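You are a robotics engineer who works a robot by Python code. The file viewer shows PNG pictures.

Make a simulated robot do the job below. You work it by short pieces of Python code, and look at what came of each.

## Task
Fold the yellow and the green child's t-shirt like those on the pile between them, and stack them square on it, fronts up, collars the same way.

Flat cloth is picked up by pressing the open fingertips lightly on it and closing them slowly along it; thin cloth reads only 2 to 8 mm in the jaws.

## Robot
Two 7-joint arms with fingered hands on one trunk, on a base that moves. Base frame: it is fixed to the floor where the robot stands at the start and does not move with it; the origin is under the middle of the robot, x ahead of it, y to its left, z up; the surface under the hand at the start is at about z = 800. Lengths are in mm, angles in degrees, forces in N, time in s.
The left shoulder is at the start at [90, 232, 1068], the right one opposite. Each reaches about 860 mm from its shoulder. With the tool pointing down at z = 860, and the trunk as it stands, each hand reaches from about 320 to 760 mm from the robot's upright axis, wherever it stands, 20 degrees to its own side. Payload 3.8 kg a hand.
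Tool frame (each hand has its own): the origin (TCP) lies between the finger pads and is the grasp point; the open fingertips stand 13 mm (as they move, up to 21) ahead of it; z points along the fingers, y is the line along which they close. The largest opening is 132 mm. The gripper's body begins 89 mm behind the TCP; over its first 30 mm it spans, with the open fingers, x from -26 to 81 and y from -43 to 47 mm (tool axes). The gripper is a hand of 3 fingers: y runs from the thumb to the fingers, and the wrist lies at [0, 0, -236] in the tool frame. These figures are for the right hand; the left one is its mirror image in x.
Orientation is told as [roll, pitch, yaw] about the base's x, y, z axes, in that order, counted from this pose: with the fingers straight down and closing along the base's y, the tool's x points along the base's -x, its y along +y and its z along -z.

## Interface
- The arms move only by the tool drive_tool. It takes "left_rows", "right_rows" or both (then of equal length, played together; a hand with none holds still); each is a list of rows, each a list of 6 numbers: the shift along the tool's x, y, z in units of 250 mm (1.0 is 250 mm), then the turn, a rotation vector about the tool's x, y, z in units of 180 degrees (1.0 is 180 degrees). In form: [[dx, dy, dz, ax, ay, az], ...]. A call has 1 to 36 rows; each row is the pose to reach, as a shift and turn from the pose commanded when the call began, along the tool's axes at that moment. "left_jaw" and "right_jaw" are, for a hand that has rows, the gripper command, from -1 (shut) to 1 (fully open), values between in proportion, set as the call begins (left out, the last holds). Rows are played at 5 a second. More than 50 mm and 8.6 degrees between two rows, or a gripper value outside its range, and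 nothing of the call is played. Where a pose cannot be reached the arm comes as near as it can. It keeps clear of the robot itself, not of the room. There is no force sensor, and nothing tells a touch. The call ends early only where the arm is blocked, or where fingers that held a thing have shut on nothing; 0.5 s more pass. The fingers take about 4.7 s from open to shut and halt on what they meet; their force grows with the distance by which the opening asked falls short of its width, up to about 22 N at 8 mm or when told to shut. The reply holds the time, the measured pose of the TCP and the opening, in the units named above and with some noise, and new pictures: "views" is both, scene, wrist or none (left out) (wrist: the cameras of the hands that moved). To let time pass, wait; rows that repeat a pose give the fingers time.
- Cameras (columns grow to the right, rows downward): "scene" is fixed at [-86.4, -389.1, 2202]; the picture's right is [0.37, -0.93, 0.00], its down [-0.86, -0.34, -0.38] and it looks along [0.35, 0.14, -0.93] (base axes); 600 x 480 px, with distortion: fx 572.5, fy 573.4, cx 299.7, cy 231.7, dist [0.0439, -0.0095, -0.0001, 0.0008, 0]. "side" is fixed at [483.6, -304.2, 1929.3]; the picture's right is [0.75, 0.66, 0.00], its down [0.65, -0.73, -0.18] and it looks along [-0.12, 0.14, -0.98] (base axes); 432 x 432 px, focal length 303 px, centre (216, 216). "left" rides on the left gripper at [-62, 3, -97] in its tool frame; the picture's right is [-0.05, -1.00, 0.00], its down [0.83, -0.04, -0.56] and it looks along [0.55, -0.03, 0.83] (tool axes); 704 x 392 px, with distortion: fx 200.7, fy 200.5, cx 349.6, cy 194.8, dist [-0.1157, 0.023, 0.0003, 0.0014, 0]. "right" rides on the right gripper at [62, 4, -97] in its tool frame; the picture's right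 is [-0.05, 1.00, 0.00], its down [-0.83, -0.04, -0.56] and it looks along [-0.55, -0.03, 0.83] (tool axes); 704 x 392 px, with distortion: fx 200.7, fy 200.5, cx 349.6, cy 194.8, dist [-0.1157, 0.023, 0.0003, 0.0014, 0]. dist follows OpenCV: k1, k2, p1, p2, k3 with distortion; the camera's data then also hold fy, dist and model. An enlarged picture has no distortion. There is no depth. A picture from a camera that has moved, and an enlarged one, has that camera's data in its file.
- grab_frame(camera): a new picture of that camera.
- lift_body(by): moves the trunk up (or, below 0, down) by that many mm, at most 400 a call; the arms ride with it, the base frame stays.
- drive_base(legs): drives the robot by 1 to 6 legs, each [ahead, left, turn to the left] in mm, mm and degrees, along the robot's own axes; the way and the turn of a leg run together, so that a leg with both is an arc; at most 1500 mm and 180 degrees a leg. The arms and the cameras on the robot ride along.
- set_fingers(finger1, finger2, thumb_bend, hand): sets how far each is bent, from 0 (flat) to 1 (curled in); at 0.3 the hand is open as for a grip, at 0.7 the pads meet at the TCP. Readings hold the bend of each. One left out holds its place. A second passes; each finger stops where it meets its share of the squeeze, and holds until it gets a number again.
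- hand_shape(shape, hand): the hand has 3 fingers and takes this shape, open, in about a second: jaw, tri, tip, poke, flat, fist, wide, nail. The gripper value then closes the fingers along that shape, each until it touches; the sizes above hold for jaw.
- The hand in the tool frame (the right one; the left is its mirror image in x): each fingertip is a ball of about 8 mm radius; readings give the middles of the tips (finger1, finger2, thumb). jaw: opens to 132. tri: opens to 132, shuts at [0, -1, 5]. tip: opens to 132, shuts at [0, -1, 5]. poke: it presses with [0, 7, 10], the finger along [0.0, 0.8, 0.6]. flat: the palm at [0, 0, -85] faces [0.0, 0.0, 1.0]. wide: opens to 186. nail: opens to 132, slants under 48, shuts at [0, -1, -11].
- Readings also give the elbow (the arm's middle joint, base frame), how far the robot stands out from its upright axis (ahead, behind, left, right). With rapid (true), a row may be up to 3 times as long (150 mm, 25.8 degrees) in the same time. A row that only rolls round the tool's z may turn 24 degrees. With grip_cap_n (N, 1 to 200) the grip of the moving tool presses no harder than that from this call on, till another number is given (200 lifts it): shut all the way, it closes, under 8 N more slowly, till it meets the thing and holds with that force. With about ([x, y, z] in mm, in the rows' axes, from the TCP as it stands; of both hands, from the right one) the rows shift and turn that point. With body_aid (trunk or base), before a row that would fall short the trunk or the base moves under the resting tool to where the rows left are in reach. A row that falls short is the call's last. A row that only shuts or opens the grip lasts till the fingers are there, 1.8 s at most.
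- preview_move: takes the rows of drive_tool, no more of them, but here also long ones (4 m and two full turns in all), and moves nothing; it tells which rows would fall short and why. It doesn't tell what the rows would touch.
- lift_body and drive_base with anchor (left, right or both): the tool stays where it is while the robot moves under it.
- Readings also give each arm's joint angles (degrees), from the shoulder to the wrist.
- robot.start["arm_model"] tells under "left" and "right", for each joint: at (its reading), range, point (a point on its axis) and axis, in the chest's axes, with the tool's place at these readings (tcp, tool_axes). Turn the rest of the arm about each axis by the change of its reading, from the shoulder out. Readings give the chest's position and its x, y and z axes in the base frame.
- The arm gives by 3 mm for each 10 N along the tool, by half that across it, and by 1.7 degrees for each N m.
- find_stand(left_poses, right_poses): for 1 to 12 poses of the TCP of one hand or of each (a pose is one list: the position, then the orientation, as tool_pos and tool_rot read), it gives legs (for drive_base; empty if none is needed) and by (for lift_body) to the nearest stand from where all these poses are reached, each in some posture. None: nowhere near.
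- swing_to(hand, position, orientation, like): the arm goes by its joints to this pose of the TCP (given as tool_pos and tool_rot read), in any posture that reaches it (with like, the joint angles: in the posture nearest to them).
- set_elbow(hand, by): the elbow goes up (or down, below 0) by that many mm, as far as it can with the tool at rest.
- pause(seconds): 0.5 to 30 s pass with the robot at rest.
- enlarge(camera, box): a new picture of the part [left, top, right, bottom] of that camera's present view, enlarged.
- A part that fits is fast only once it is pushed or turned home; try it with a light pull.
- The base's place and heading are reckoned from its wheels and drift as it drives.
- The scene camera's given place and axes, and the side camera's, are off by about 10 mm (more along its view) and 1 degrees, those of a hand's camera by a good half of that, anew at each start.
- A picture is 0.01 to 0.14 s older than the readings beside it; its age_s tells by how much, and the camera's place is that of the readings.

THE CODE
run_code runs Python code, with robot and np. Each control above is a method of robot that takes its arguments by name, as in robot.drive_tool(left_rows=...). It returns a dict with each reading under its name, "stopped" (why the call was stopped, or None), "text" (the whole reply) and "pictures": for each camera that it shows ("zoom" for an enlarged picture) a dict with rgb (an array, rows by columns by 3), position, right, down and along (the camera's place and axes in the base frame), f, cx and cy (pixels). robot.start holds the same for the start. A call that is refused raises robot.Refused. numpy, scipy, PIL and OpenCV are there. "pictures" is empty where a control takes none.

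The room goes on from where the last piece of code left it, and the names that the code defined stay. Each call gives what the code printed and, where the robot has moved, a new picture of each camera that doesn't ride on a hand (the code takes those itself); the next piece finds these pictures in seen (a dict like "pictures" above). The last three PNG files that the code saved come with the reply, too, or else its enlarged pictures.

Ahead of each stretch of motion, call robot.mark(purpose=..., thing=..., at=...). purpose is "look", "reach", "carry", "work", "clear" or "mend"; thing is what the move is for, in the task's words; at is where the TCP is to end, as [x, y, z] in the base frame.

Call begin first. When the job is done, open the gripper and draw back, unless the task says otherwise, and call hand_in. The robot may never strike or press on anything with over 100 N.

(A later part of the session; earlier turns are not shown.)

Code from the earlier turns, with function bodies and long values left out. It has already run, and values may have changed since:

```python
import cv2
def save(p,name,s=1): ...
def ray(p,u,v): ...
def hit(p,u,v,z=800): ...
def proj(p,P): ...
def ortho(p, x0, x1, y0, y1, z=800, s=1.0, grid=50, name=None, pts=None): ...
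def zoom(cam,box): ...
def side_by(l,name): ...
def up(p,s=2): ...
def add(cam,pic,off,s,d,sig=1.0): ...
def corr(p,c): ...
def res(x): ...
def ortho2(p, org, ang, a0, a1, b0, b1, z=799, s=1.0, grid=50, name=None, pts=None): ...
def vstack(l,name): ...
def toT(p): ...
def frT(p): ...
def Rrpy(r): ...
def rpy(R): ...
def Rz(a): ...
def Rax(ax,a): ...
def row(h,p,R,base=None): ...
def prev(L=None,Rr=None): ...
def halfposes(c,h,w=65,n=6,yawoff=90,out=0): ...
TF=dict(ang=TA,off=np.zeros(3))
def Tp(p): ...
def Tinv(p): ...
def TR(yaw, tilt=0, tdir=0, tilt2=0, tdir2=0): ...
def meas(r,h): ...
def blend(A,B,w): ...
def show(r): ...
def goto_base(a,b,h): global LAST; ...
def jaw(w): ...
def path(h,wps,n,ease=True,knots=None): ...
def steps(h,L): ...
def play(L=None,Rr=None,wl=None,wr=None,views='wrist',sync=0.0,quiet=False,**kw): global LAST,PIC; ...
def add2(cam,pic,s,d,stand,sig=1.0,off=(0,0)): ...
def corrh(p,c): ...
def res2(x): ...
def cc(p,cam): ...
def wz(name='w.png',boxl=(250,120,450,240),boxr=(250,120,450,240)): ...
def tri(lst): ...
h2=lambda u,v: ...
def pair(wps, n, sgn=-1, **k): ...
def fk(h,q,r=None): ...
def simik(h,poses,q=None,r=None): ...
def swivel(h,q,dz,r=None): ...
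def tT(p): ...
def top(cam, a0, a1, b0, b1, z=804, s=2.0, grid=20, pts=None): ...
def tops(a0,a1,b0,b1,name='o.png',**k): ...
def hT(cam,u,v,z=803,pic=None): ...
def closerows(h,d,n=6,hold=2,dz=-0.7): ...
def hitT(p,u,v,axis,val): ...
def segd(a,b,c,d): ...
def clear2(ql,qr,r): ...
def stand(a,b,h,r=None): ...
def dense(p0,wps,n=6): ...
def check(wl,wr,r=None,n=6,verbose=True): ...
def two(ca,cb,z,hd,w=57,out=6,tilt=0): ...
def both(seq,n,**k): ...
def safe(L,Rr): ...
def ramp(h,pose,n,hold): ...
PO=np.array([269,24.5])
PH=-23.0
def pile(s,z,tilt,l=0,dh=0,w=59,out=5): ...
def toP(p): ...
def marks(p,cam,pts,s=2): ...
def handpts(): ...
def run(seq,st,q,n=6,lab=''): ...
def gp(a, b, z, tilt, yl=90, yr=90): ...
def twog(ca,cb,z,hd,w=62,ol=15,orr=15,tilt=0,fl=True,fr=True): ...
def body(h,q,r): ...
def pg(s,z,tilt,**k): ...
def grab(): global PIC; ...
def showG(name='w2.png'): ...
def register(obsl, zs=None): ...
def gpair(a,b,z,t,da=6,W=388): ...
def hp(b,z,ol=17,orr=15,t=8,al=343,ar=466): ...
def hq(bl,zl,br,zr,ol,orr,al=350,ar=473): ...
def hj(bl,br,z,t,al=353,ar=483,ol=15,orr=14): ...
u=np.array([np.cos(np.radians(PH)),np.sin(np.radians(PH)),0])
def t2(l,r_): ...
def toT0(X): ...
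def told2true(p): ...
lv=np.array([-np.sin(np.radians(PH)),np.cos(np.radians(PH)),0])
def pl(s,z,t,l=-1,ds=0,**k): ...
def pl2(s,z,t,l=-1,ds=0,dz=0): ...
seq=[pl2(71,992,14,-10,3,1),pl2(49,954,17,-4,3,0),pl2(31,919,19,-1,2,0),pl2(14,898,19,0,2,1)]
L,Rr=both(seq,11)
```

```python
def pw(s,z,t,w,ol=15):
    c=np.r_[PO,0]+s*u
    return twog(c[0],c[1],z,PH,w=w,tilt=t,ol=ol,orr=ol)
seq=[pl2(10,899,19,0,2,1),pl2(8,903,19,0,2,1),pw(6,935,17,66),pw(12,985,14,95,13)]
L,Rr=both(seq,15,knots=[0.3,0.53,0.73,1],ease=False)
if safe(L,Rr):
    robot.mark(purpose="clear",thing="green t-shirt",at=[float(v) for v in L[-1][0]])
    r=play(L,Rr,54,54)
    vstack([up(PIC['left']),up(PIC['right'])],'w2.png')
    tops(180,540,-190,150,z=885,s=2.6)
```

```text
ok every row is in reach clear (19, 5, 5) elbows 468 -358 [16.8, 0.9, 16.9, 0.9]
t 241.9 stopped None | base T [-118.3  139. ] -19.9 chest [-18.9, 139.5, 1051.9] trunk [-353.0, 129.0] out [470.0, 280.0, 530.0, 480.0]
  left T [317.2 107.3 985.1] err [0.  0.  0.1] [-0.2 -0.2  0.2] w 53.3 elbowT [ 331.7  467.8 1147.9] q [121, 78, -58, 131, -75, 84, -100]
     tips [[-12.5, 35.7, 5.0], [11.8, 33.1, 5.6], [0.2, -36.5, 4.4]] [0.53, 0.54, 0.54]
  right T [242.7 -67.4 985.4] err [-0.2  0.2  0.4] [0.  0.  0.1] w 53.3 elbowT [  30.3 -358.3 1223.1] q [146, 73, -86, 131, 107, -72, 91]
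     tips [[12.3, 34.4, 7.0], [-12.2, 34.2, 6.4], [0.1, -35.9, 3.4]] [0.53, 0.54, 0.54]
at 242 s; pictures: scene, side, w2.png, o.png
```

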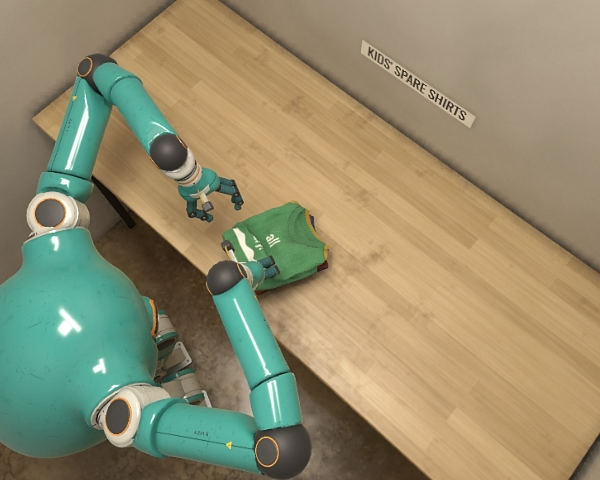

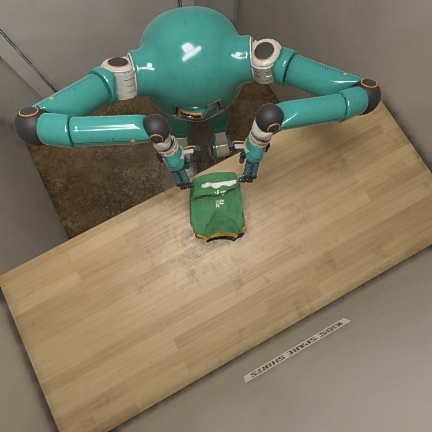

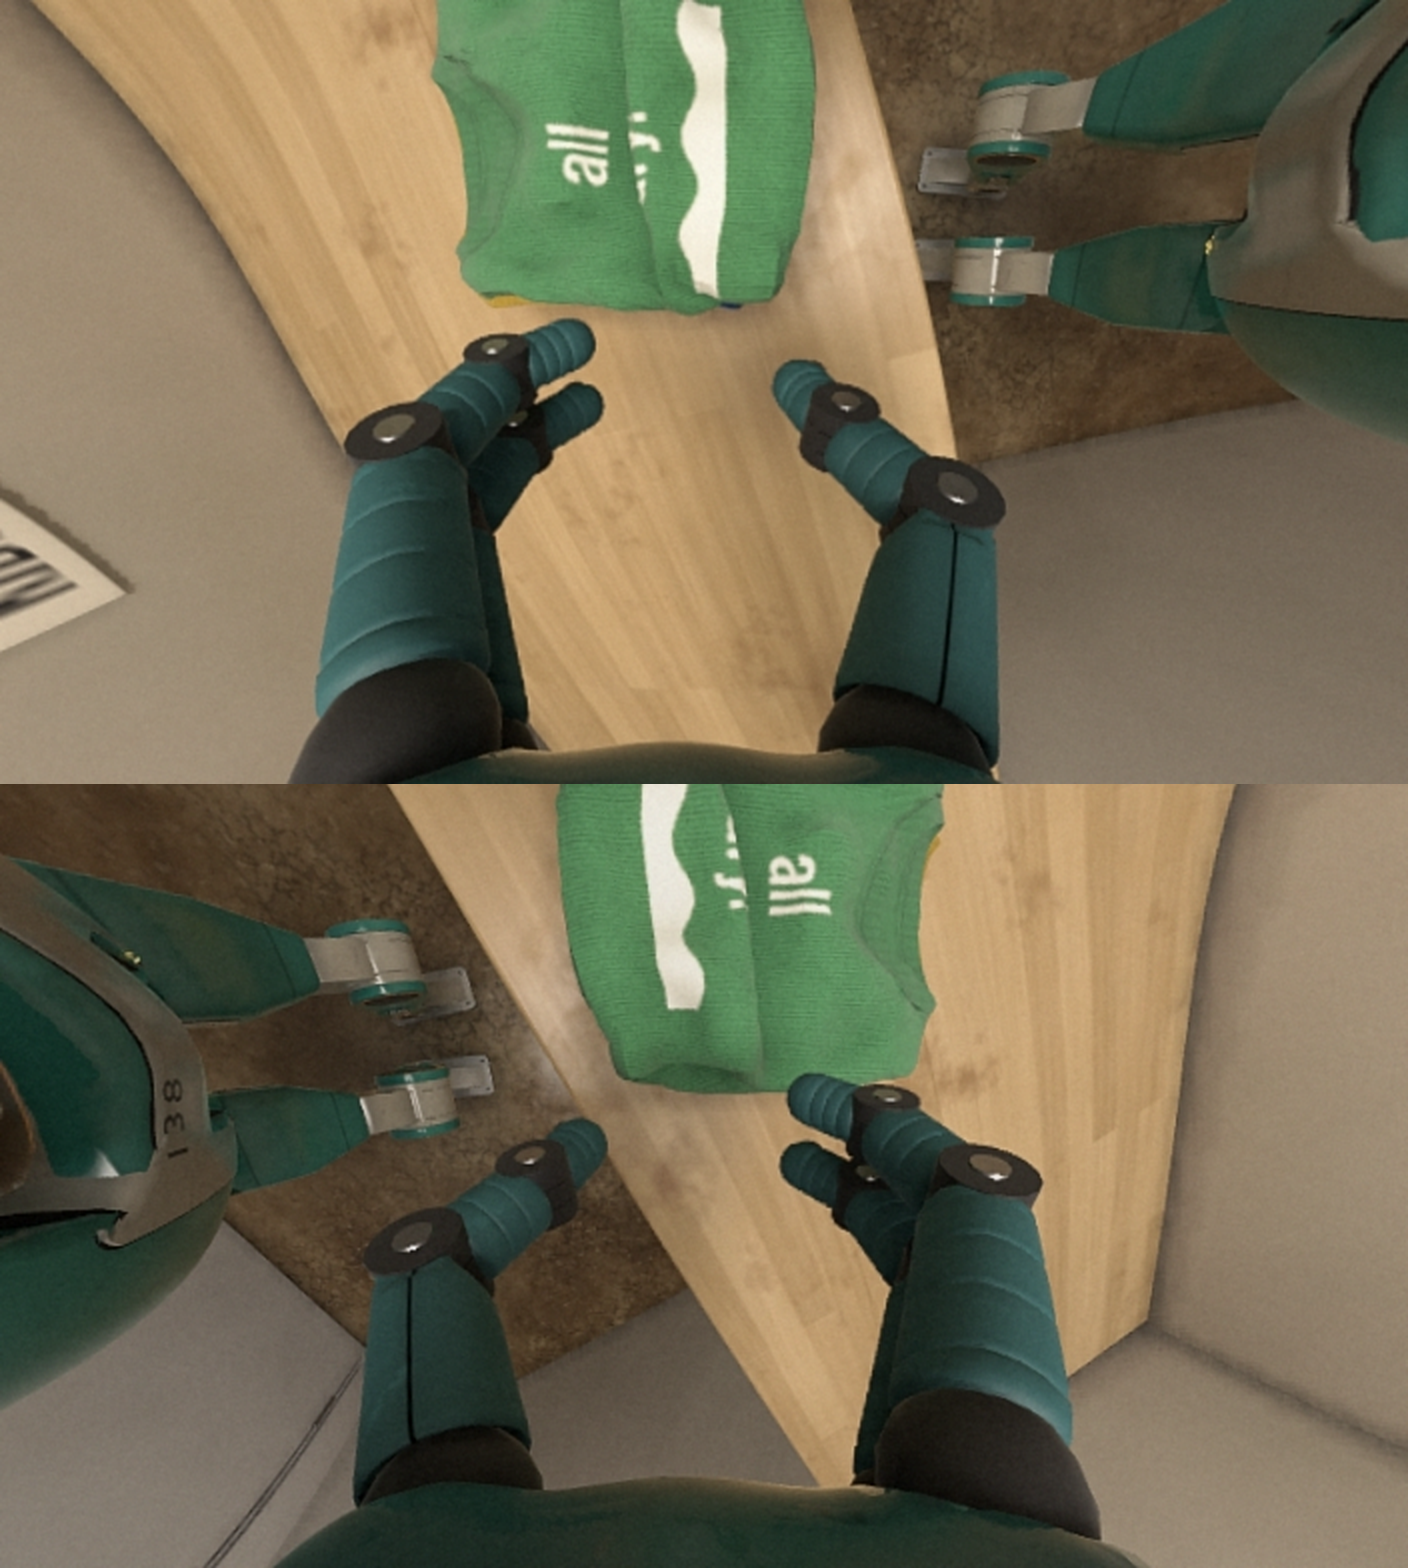

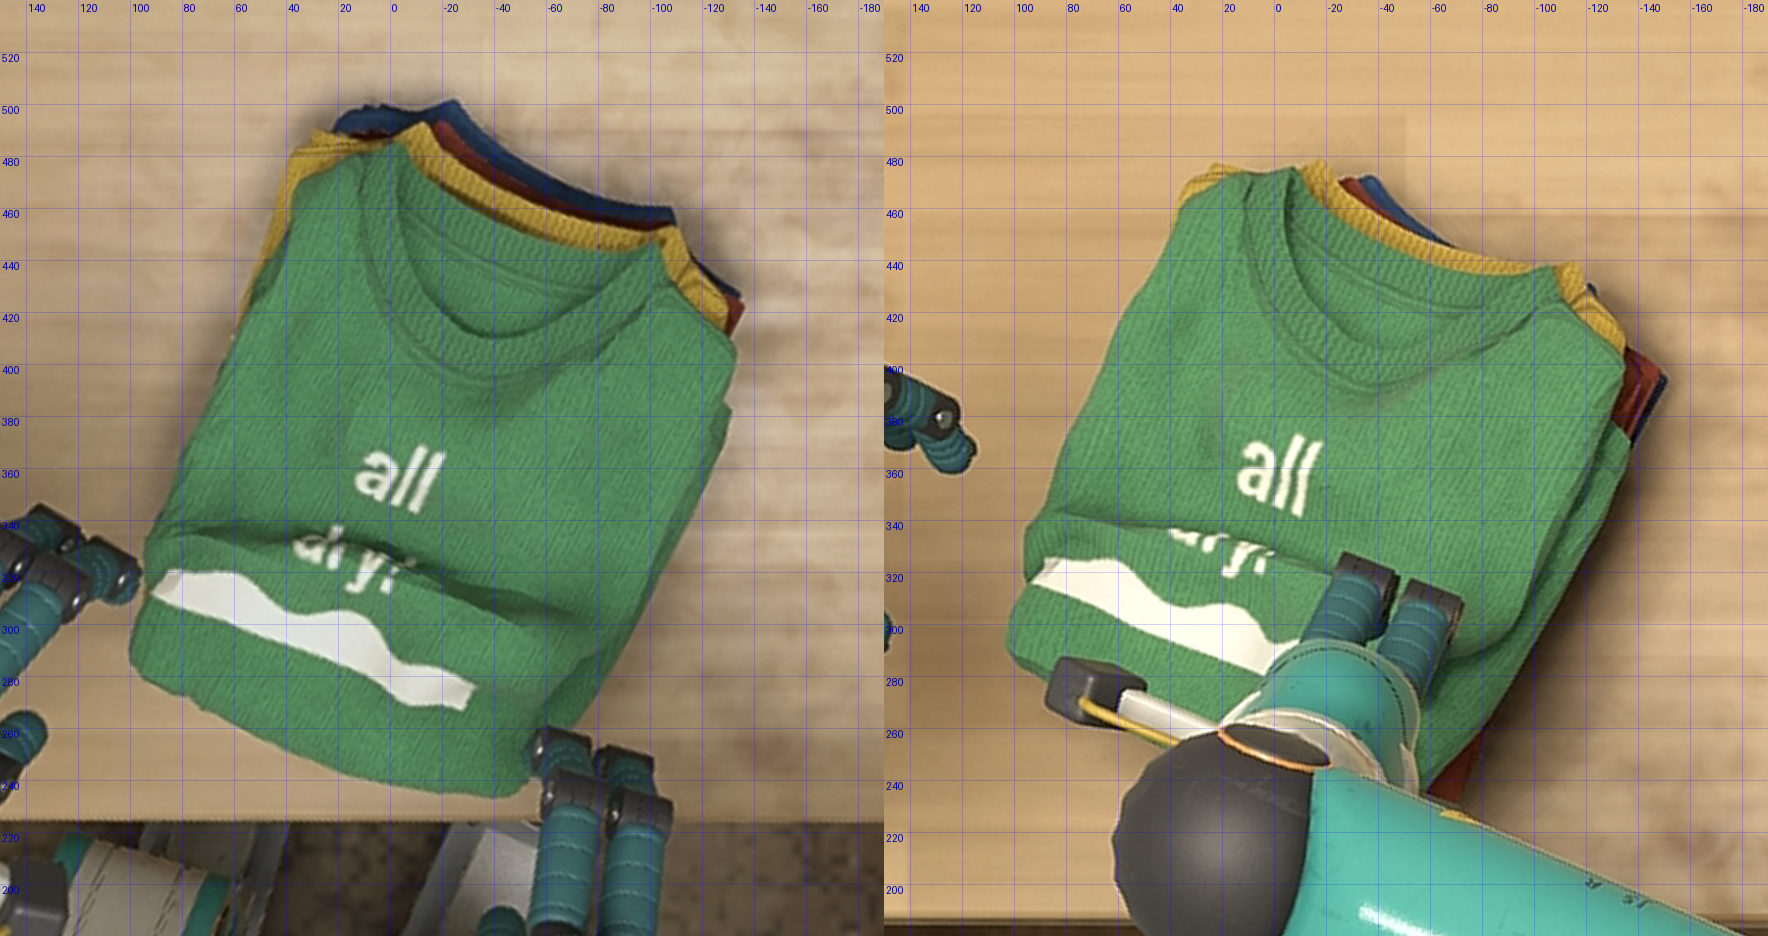

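```python
FA=zoom('scene',[215,190,340,300]); FB=zoom('side',[180,165,260,245])
HA=zoom('left',[200,0,420,170]); HB=zoom('right',[265,0,485,170])
def big(p,k=2): 
    q=dict(p); q['rgb']=cv2.resize(p['rgb'],None,fx=k,fy=k,interpolation=cv2.INTER_CUBIC); return q
side_by([big(FA),big(FB)],'z.png'); side_by([HA,HB],'w.png')
```

```text
at 242 s; pictures: w.png
```

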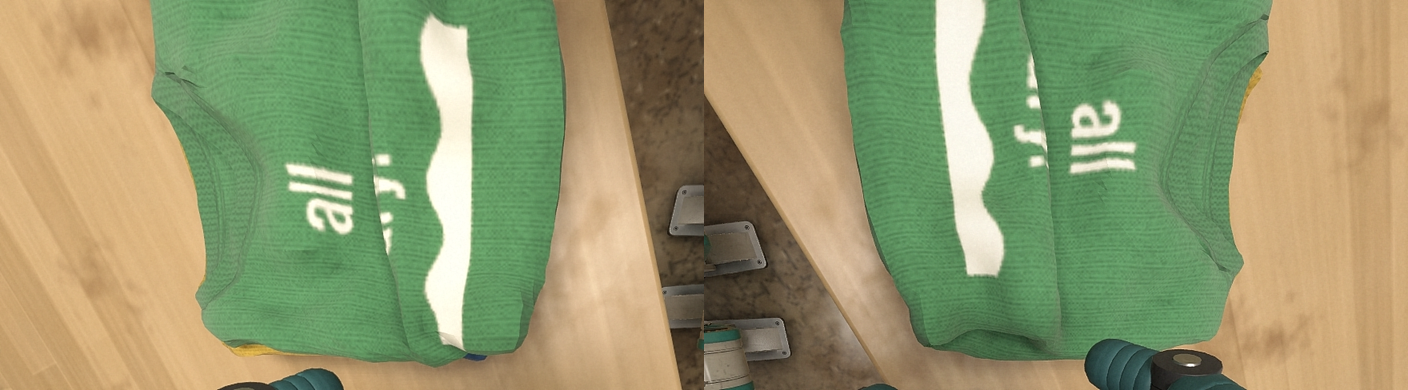

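```python
from PIL import Image
Image.fromarray(np.hstack([cv2.resize(FA['rgb'],(1100,878),interpolation=cv2.INTER_CUBIC),cv2.resize(FB['rgb'],(878,878),interpolation=cv2.INTER_CUBIC)])).save('z2.png')
ha,hb=cc(HA,'left'),cc(HB,'right')
for n,a,b in [('band lower right',(466,28),(968-704,275)),('band upper right',(432,15),(998-704,274)),('! dot',(382,160),(1038-704,162)),('l2 bottom',(352,177),(1071-704,166)),('l2 top',(286,168),(1136-704,169)),('y tail',(403,191),(1012-704,131)),('neck low',(262,185),(1162-704,172)),('tip right',(151,92),(1243-704,262))]:
    X,e=tri([(ha,*a),(hb,*b)]); print(n,toP(Tinv(X)).round(1),e)
```

```text
band lower right [ 25.5 -54.6 877.3] [[4.2, -0.3], [3.4, -0.4]]
band upper right [ 38.8 -55.1 886.6] [[3.2, -0.1], [2.6, -0.3]]
! dot [ 63.   -5.8 881.6] [[4.0, 0.0], [4.0, -0.7]]
l2 bottom [ 87.5  -3.  864.1] [[3.2, 0.1], [3.3, -0.6]]
l2 top [122.3  -5.7 871.2] [[3.8, 0.2], [3.8, -0.8]]
y tail [ 51.8   6.9 880.1] [[5.7, -0.2], [6.0, -1.2]]
neck low [151.7  -2.3 851.5] [[3.9, 0.2], [4.0, -0.9]]
tip right [228.9 -53.7 842.3] [[4.1, 0.7], [3.5, -0.4]]
at 242 s; pictures: z2.png
```

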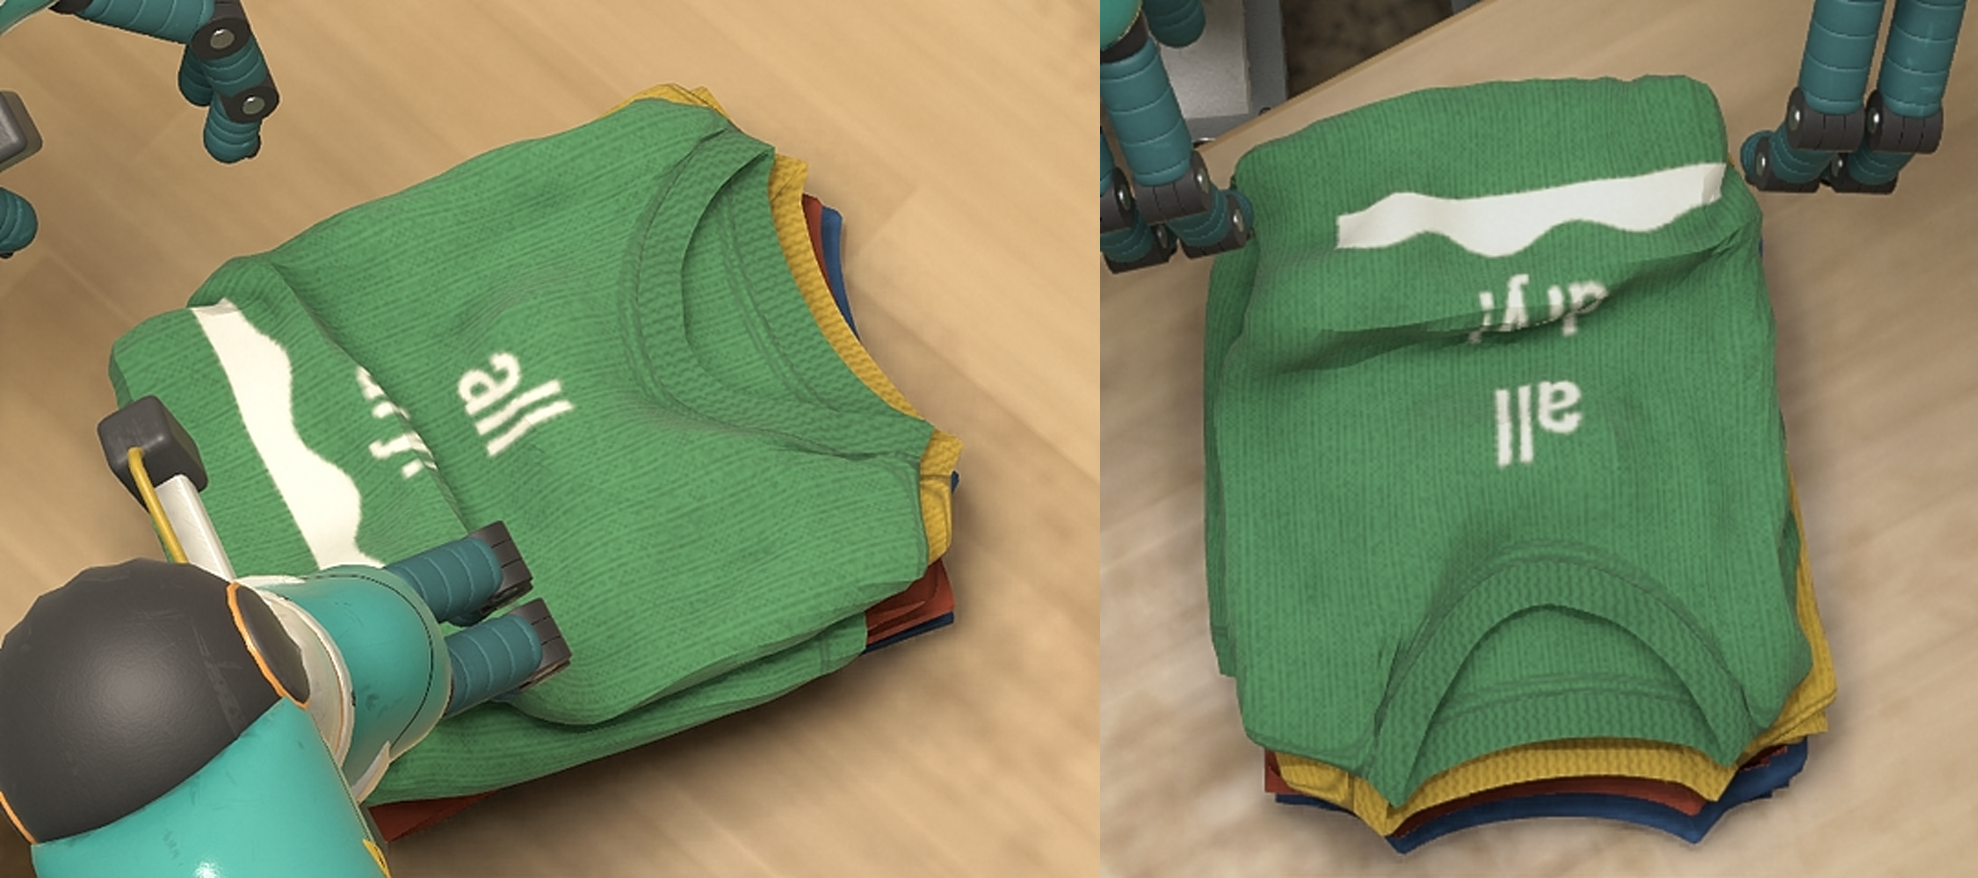

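```python
ca_,cb_=cc(FA,'scene'),cc(FB,'side'); k1,k2=1100/600,878/432
for n,a,b in [('band ul',(228,298),(1722,197)),('band ll',(191,310),(1727,164)),('l2 top',(573,408),(1502,466)),('l2 bot',(493,455),(1503,390)),('! dot',(410,470),(1486,299)),('y tail',(373,455),(1523,275)),('tip L',(775,150),(1733,765)),('tip R',(935,428),(1397,808)),('sh R',(927,577),(1248,740)),('hem R',(866,652),(1220,675)),('ytipL',(807,163),(1720,800)),('ytipR',(962,440),(1385,835)),('red R',(953,610),(1265,793)),('bluetipL',(840,212),(1700,843))]:
    X,e=tri([(ca_,a[0]/k1,a[1]/k1),(cb_,(b[0]-1100)/k2,b[1]/k2)]); print(n,toP(toT0(X)).round(1),e)
for z in (875,885):
    print(z,'side',[toP(toT0(hit(cb_,(x-1100)/k2,y/k2,z)))[:2].round().tolist() for x,y in [(1245,155),(1330,115),(1420,88),(1520,78),(1620,78),(1700,82)]])
    print(z,'left',[toP(Tinv(hit(ha,x,y,z)))[:2].round().tolist() for x,y in [(555,5),(564,100),(558,200),(545,280),(522,345)]])
    print(z,'right',[toP(Tinv(hit(hb,x-704,y,z)))[:2].round().tolist() for x,y in [(843,5),(852,120),(868,220),(900,295),(918,342)]])
    print(z,'scene',[toP(toT0(hit(ca_,x/k1,y/k1,z)))[:2].round().tolist() for x,y in [(112,350),(120,400)]])
```

```text
band ul [ 27.5  75.8 894.1] [[-0.8, -0.4], [-0.4, 0.4]]
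band ll [ 15.6  78.9 890.4] [[-1.1, -0.5], [-0.6, 0.6]]
l2 top [108.7  -3.6 892.4] [[-0.2, -0.1], [-0.1, 0.0]]
l2 bot [ 81.1  -1.  877.9] [[-1.5, -0.6], [-0.8, 0.9]]
! dot [ 55.2  -3.3 900.3] [[0.3, 0.1], [0.2, -0.4]]
y tail [ 47.    9.1 893.5] [[-0.7, -0.3], [-0.4, 0.4]]
tip L [207.8  62.2 856.2] [[-1.1, -0.4], [-0.6, 0.7]]
tip R [211.3 -47.6 860.7] [[-0.1, -0.1], [-0.0, -0.1]]
sh R [185.7 -93.2 869.9] [[0.0, -0.0], [0.0, -0.1]]
hem R [ 161.  -101.6  852. ] [[0.1, 0.0], [0.1, -0.2]]
ytipL [217.4  57.8 845. ] [[-0.6, -0.2], [-0.3, 0.3]]
ytipR [218.7 -52.3 852.6] [[0.2, 0.0], [0.1, -0.3]]
red R [197.1 -91.9 818.7] [[0.7, 0.2], [0.3, -0.6]]
bluetipL [227.2  52.7 805.2] [[-0.1, -0.1], [-0.1, -0.1]]
875 side [[-8.0, -78.0], [-19.0, -48.0], [-25.0, -18.0], [-26.0, 16.0], [-22.0, 49.0], [-18.0, 75.0]]
875 left [[-10.0, -61.0], [-18.0, -29.0], [-21.0, 10.0], [-20.0, 45.0], [-12.0, 78.0]]
875 right [[-19.0, 48.0], [-23.0, 10.0], [-22.0, -29.0], [-12.0, -63.0], [-6.0, -87.0]]
875 scene [[-11.0, 83.0], [-15.0, 67.0]]
885 side [[-5.0, -77.0], [-16.0, -48.0], [-22.0, -18.0], [-22.0, 15.0], [-19.0, 48.0], [-15.0, 74.0]]
885 left [[-10.0, -56.0], [-18.0, -25.0], [-21.0, 12.0], [-20.0, 45.0], [-12.0, 77.0]]
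885 right [[-19.0, 43.0], [-22.0, 7.0], [-22.0, -30.0], [-12.0, -63.0], [-6.0, -86.0]]
885 scene [[-11.0, 79.0], [-15.0, 63.0]]
at 242 s; pictures: none, as the robot has not moved
```

```python
def ps(s,zl,zr,t,w=66,ol=14,l=-2):
    c=np.r_[PO,0]+s*u+l*lv
    a,b=twog(c[0],c[1],zl,PH,w=w,tilt=t,ol=ol,orr=ol); return a,(b[0]+[0,0,zr-zl],b[1])
seq=[ps(105,958,960,6,76),ps(156,905,909,0),ps(161,872,876,0)]
L,Rr=both(seq,12)
if safe(L,Rr):
    robot.mark(purpose="mend",thing="green t-shirt",at=[float(v) for v in L[-1][0]])
    r=play(L,Rr,12,12)
    vstack([up(PIC['left']),up(PIC['right'])],'w2.png')
    tops(180,540,-190,150,z=875,s=2.6)
```

```text
ok every row is in reach clear (20, 5, 5) elbows 462 -358 [28.5, 2.2, 28.0, 2.2]
t 244.8 stopped None | base T [-118.3  139. ] -19.9 chest [-19.2, 139.8, 1053.0] trunk [-353.0, 129.0] out [620.0, 280.0, 440.0, 420.0]
  left T [442.   20.4 873.7] err [-0.2 -0.1  1.7] [-0.3 -0.   0. ] w 11.9 elbowT [ 375.2  357.9 1080. ] q [112, 56, -70, 89, -79, 82, -125]
     tips [[-12.2, 14.7, 5.2], [11.7, 12.8, 5.4], [-0.3, -13.9, 3.8]] [0.67, 0.67, 0.67]
  right T [ 390.4 -100.8  876.5] err [-0.2  0.2  0.5] [0.1 0.  0.2] w 12.2 elbowT [ 125.1 -323.1 1144.1] q [128, 56, -92, 90, 112, -69, 61]
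     tips [[11.9, 14.6, 4.4], [-11.2, 13.5, 5.0], [0.4, -14.3, 4.3]] [0.67, 0.67, 0.66]
at 246 s; pictures: scene, side, w2.png, o.png
```

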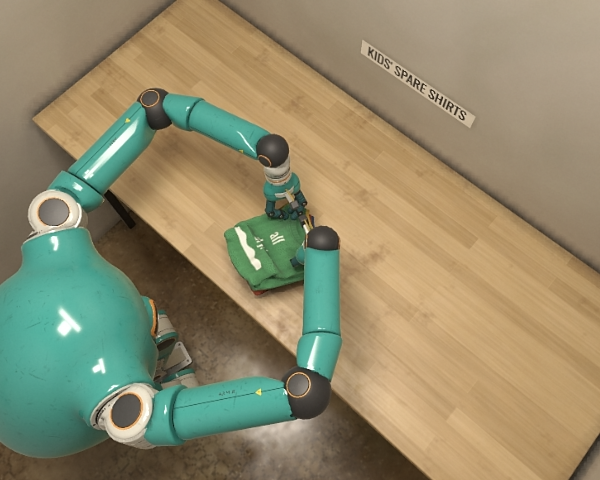

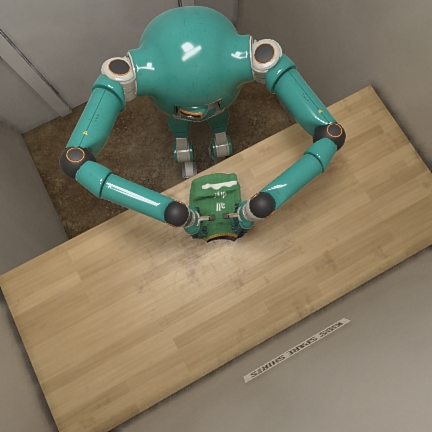

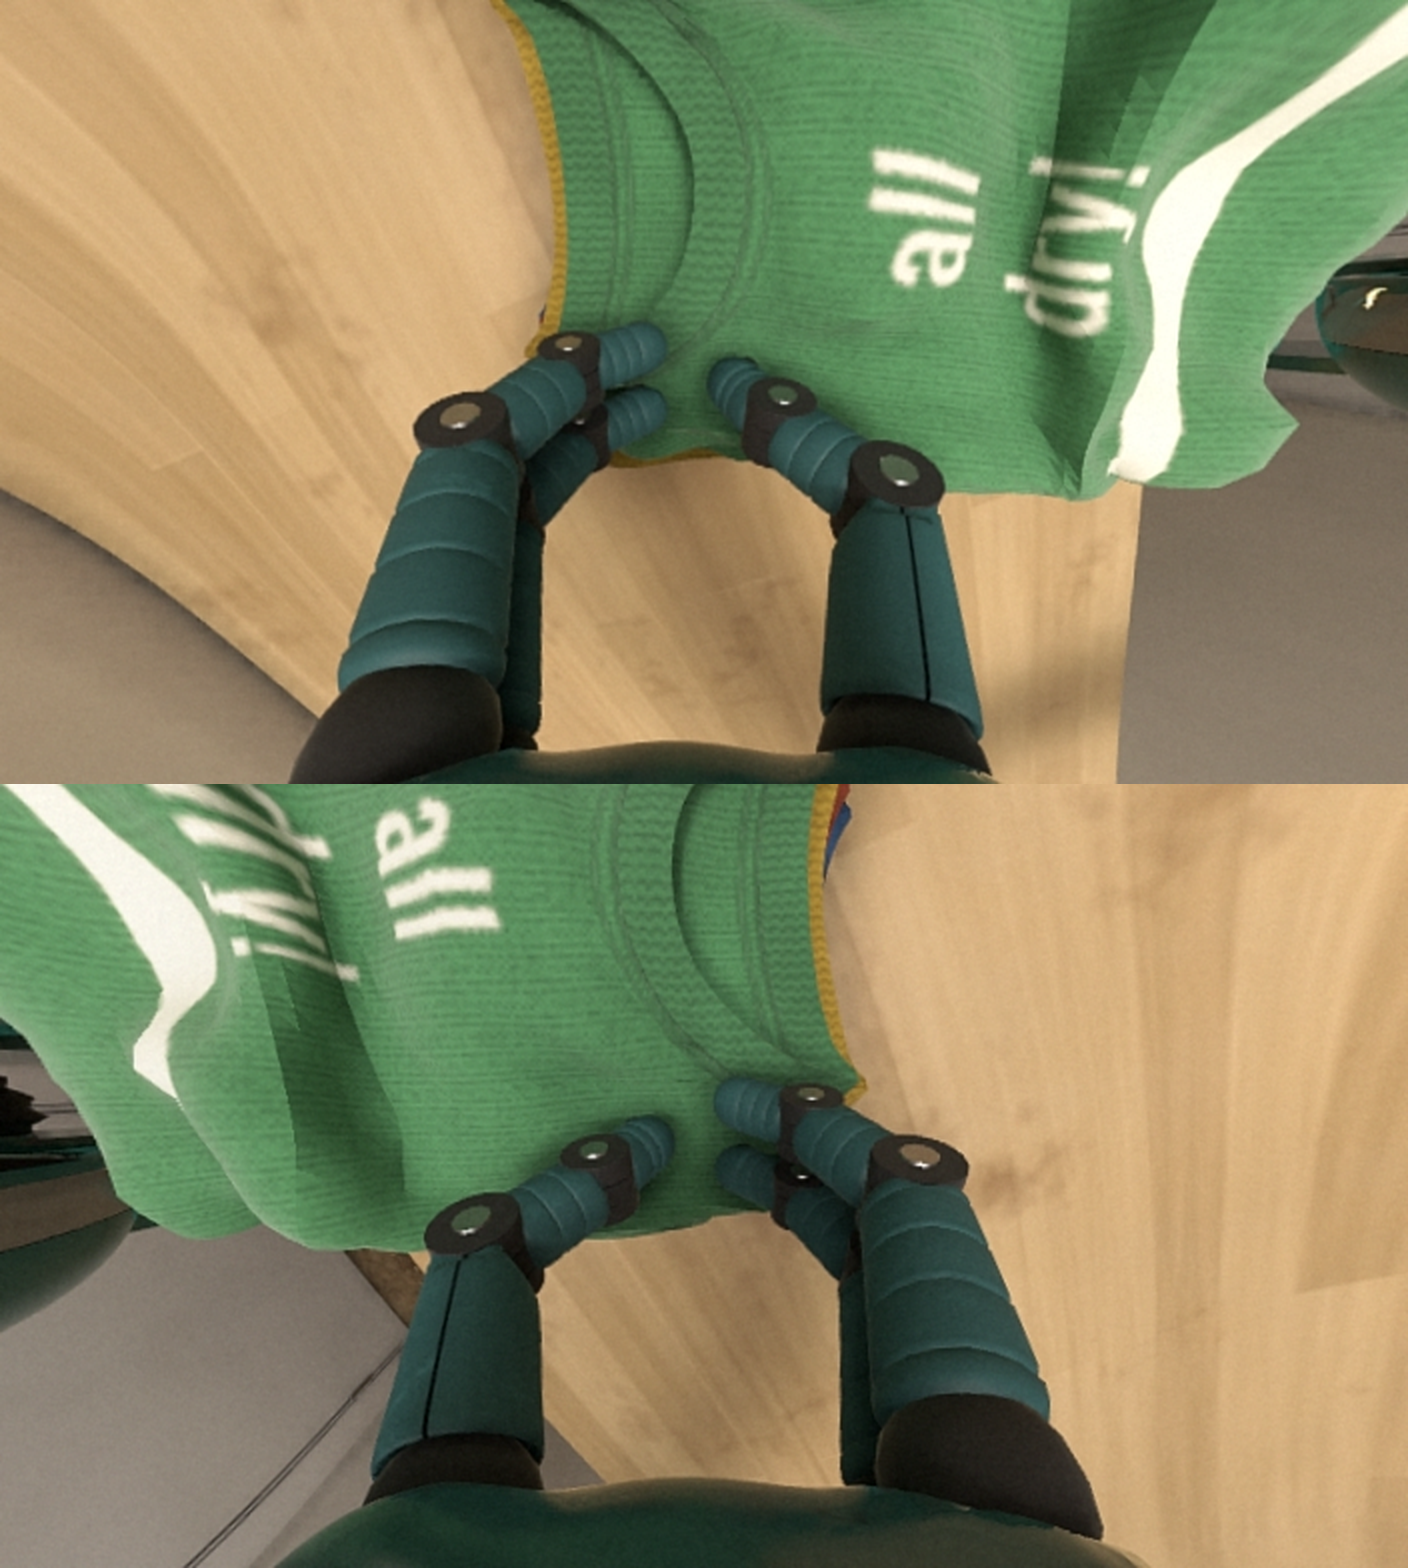

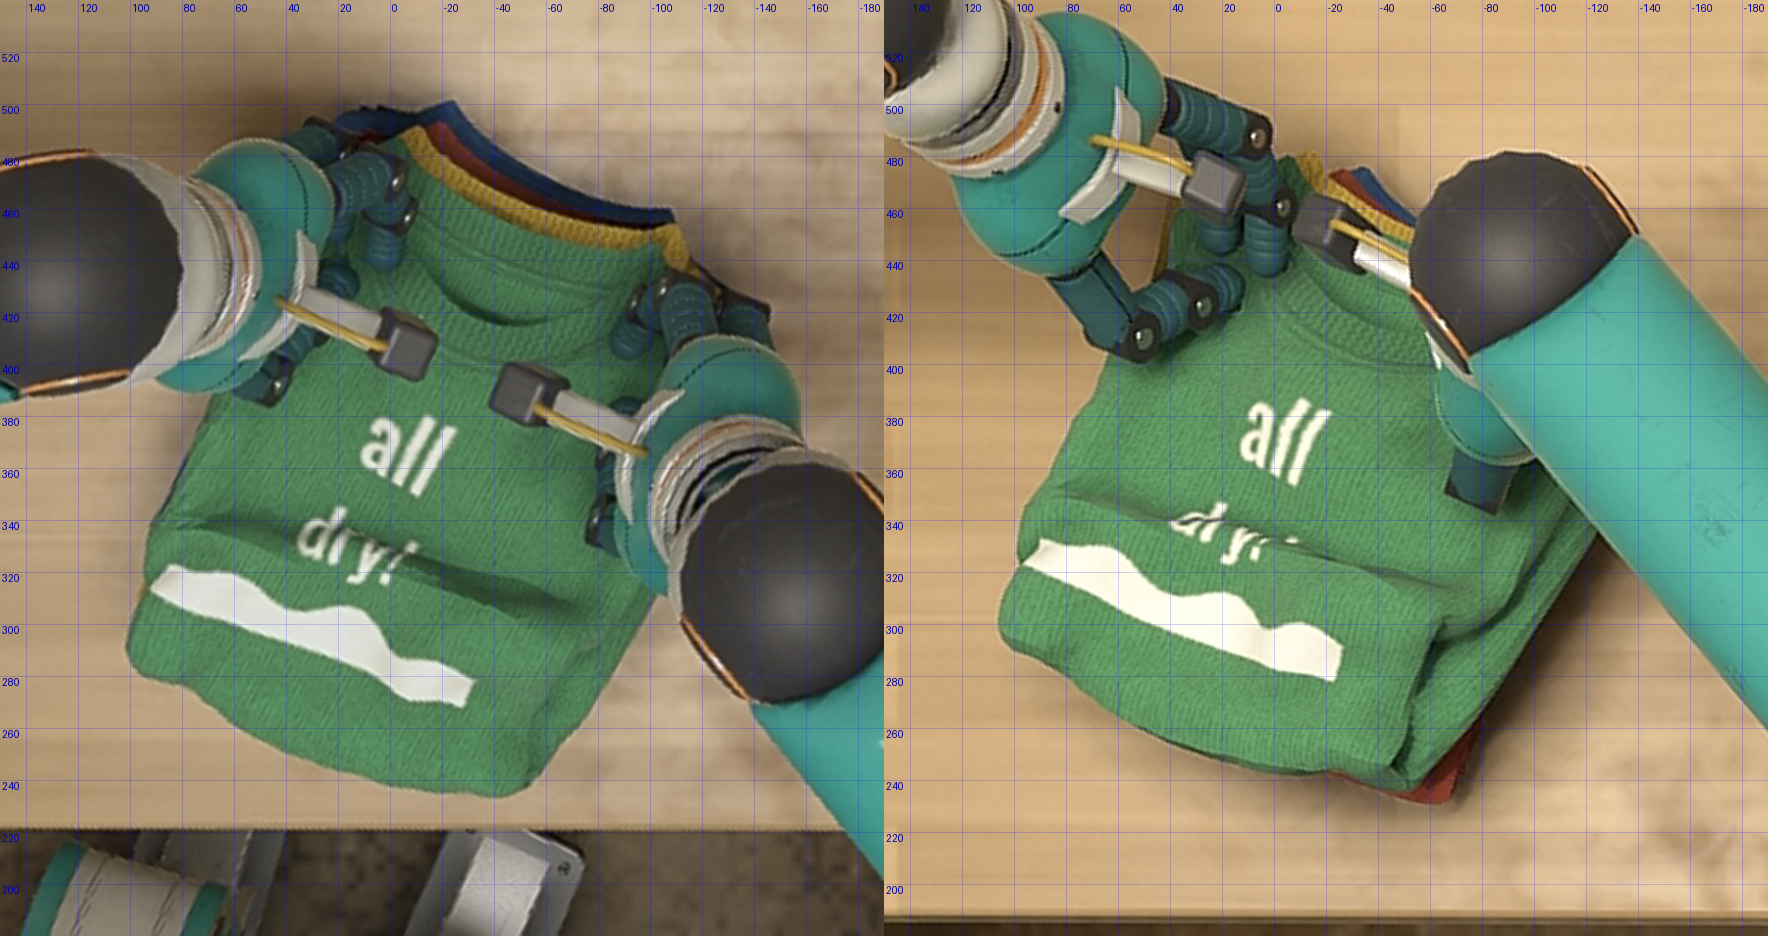

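```python
seq=[ps(163,876,877.5,0),ps(173,875,876.5,0)]
L,Rr=both(seq,5,knots=[0.3,1],ease=False)
if safe(L,Rr):
    robot.mark(purpose="mend",thing="green t-shirt",at=[float(v) for v in L[-1][0]])
    r=play(L,Rr)
    vstack([up(PIC['left']),up(PIC['right'])],'w2.png')
    tops(180,540,-190,150,z=875,s=2.6)
```

```text
ok every row is in reach clear (20, 5, 5) elbows 357 -323 [3.7, 0.0, 3.7, 0.0]
t 250.7 stopped None | base T [-118.3  139. ] -19.9 chest [-19.0, 139.7, 1053.0] trunk [-353.0, 129.0] out [630.0, 280.0, 430.0, 420.0]
  left T [453.3  15.9 875.4] err [0.  0.1 0.4] [-0.1 -0.   0.1] w 7.6 elbowT [ 376.1  349.9 1079.1] q [113, 54, -69, 85, -79, 83, -127]
     tips [[-12.1, 10.9, 5.3], [12.3, 9.7, 4.7], [-0.3, -13.0, 4.4]] [0.68, 0.69, 0.67]
  right T [ 401.7 -105.1  876.8] err [0.  0.6 0.3] [0.2 0.1 0.2] w 11.5 elbowT [ 130.2 -319.1 1141.1] q [127, 54, -91, 87, 113, -70, 59]
     tips [[11.9, 14.6, 4.4], [-11.2, 13.5, 5.0], [1.3, -15.9, 5.0]] [0.67, 0.66, 0.67]
at 252 s; pictures: scene, side, w2.png, o.png
```

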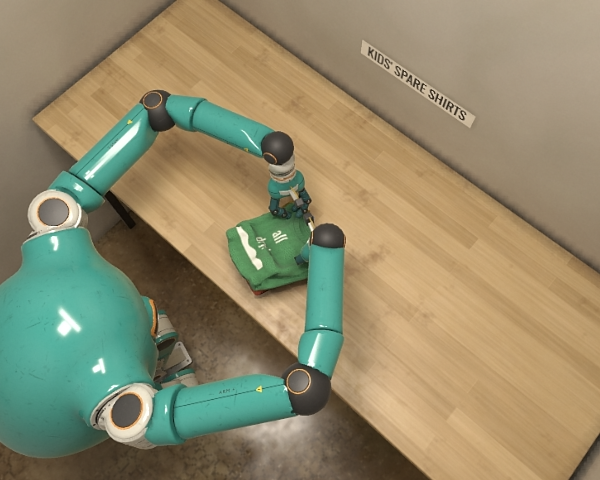

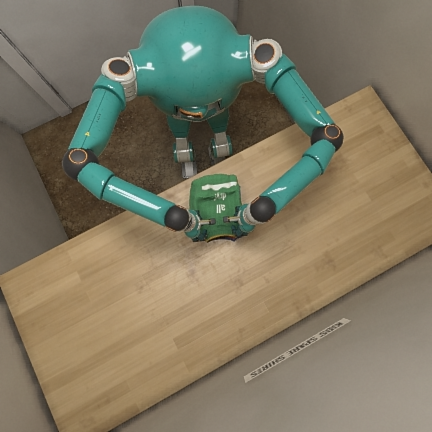

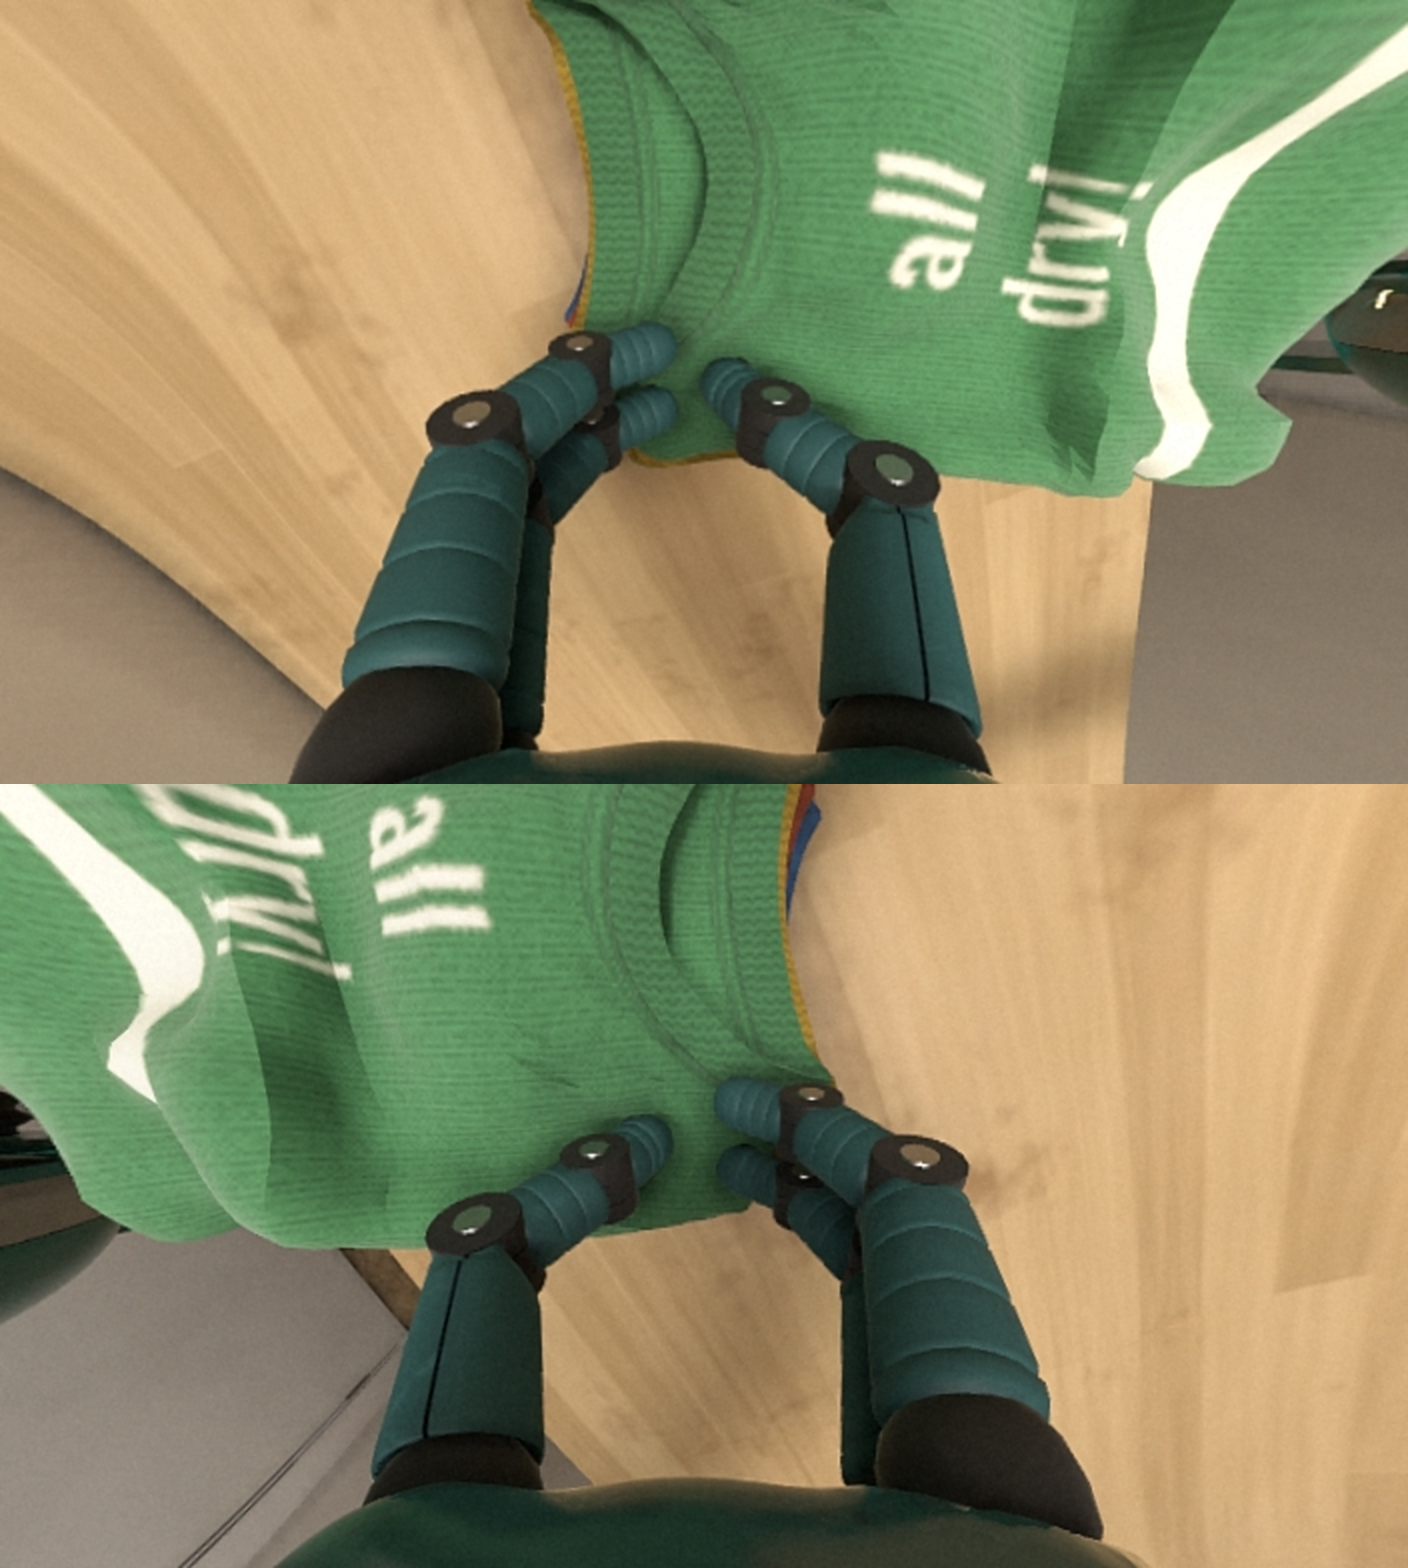

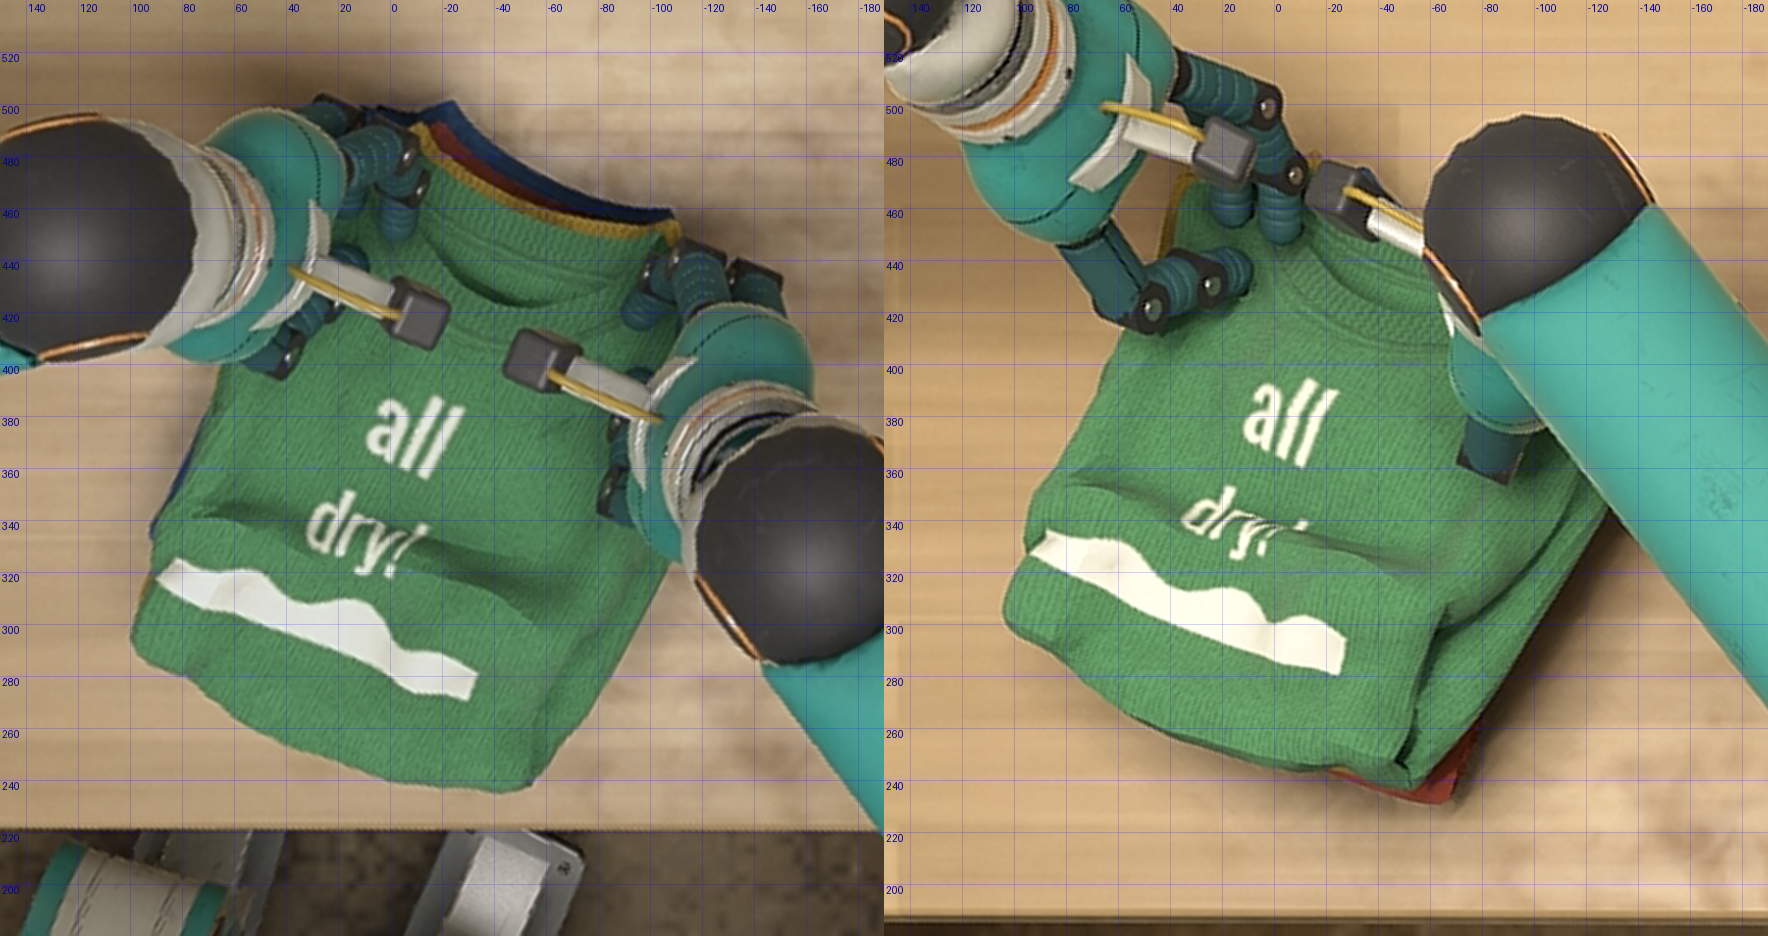

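```python
a,b=ps(182,875.5,876,0); b=(b[0]+Rz(TF['ang'])@u*3,b[1])
L,Rr=both([(a,b)],4,ease=False)
if safe(L,Rr):
    robot.mark(purpose="mend",thing="green t-shirt",at=[float(v) for v in L[-1][0]])
    r=play(L,Rr)
    vstack([up(PIC['left']),up(PIC['right'])],'w2.png')
    tops(180,540,-190,150,z=875,s=2.6)
```

```text
ok every row is in reach clear (20, 5, 5) elbows 348 -318 [2.3, 0.0, 3.0, 0.0]
t 256.6 stopped None | base T [-118.3  139. ] -19.9 chest [-19.0, 139.6, 1053.0] trunk [-353.0, 129.0] out [640.0, 280.0, 430.0, 410.0]
  left T [462.   12.6 876.1] err [0.4 0.3 0.6] [-0.1 -0.   0.1] w 7.6 elbowT [ 375.9  343.4 1079. ] q [113, 53, -69, 82, -79, 84, -129]
     tips [[-12.1, 10.9, 5.3], [12.3, 9.7, 4.7], [-0.3, -13.0, 4.4]] [0.68, 0.69, 0.67]
  right T [ 412.6 -110.4  876.3] err [-0.2 -0.   0.3] [0.1 0.  0.2] w 11.9 elbowT [ 134.9 -314.5 1137. ] q [127, 53, -91, 84, 113, -70, 57]
     tips [[11.9, 14.6, 4.4], [-11.2, 13.5, 5.0], [0.4, -14.5, 4.8]] [0.67, 0.66, 0.66]
at 257 s; pictures: scene, side, w2.png, o.png
```

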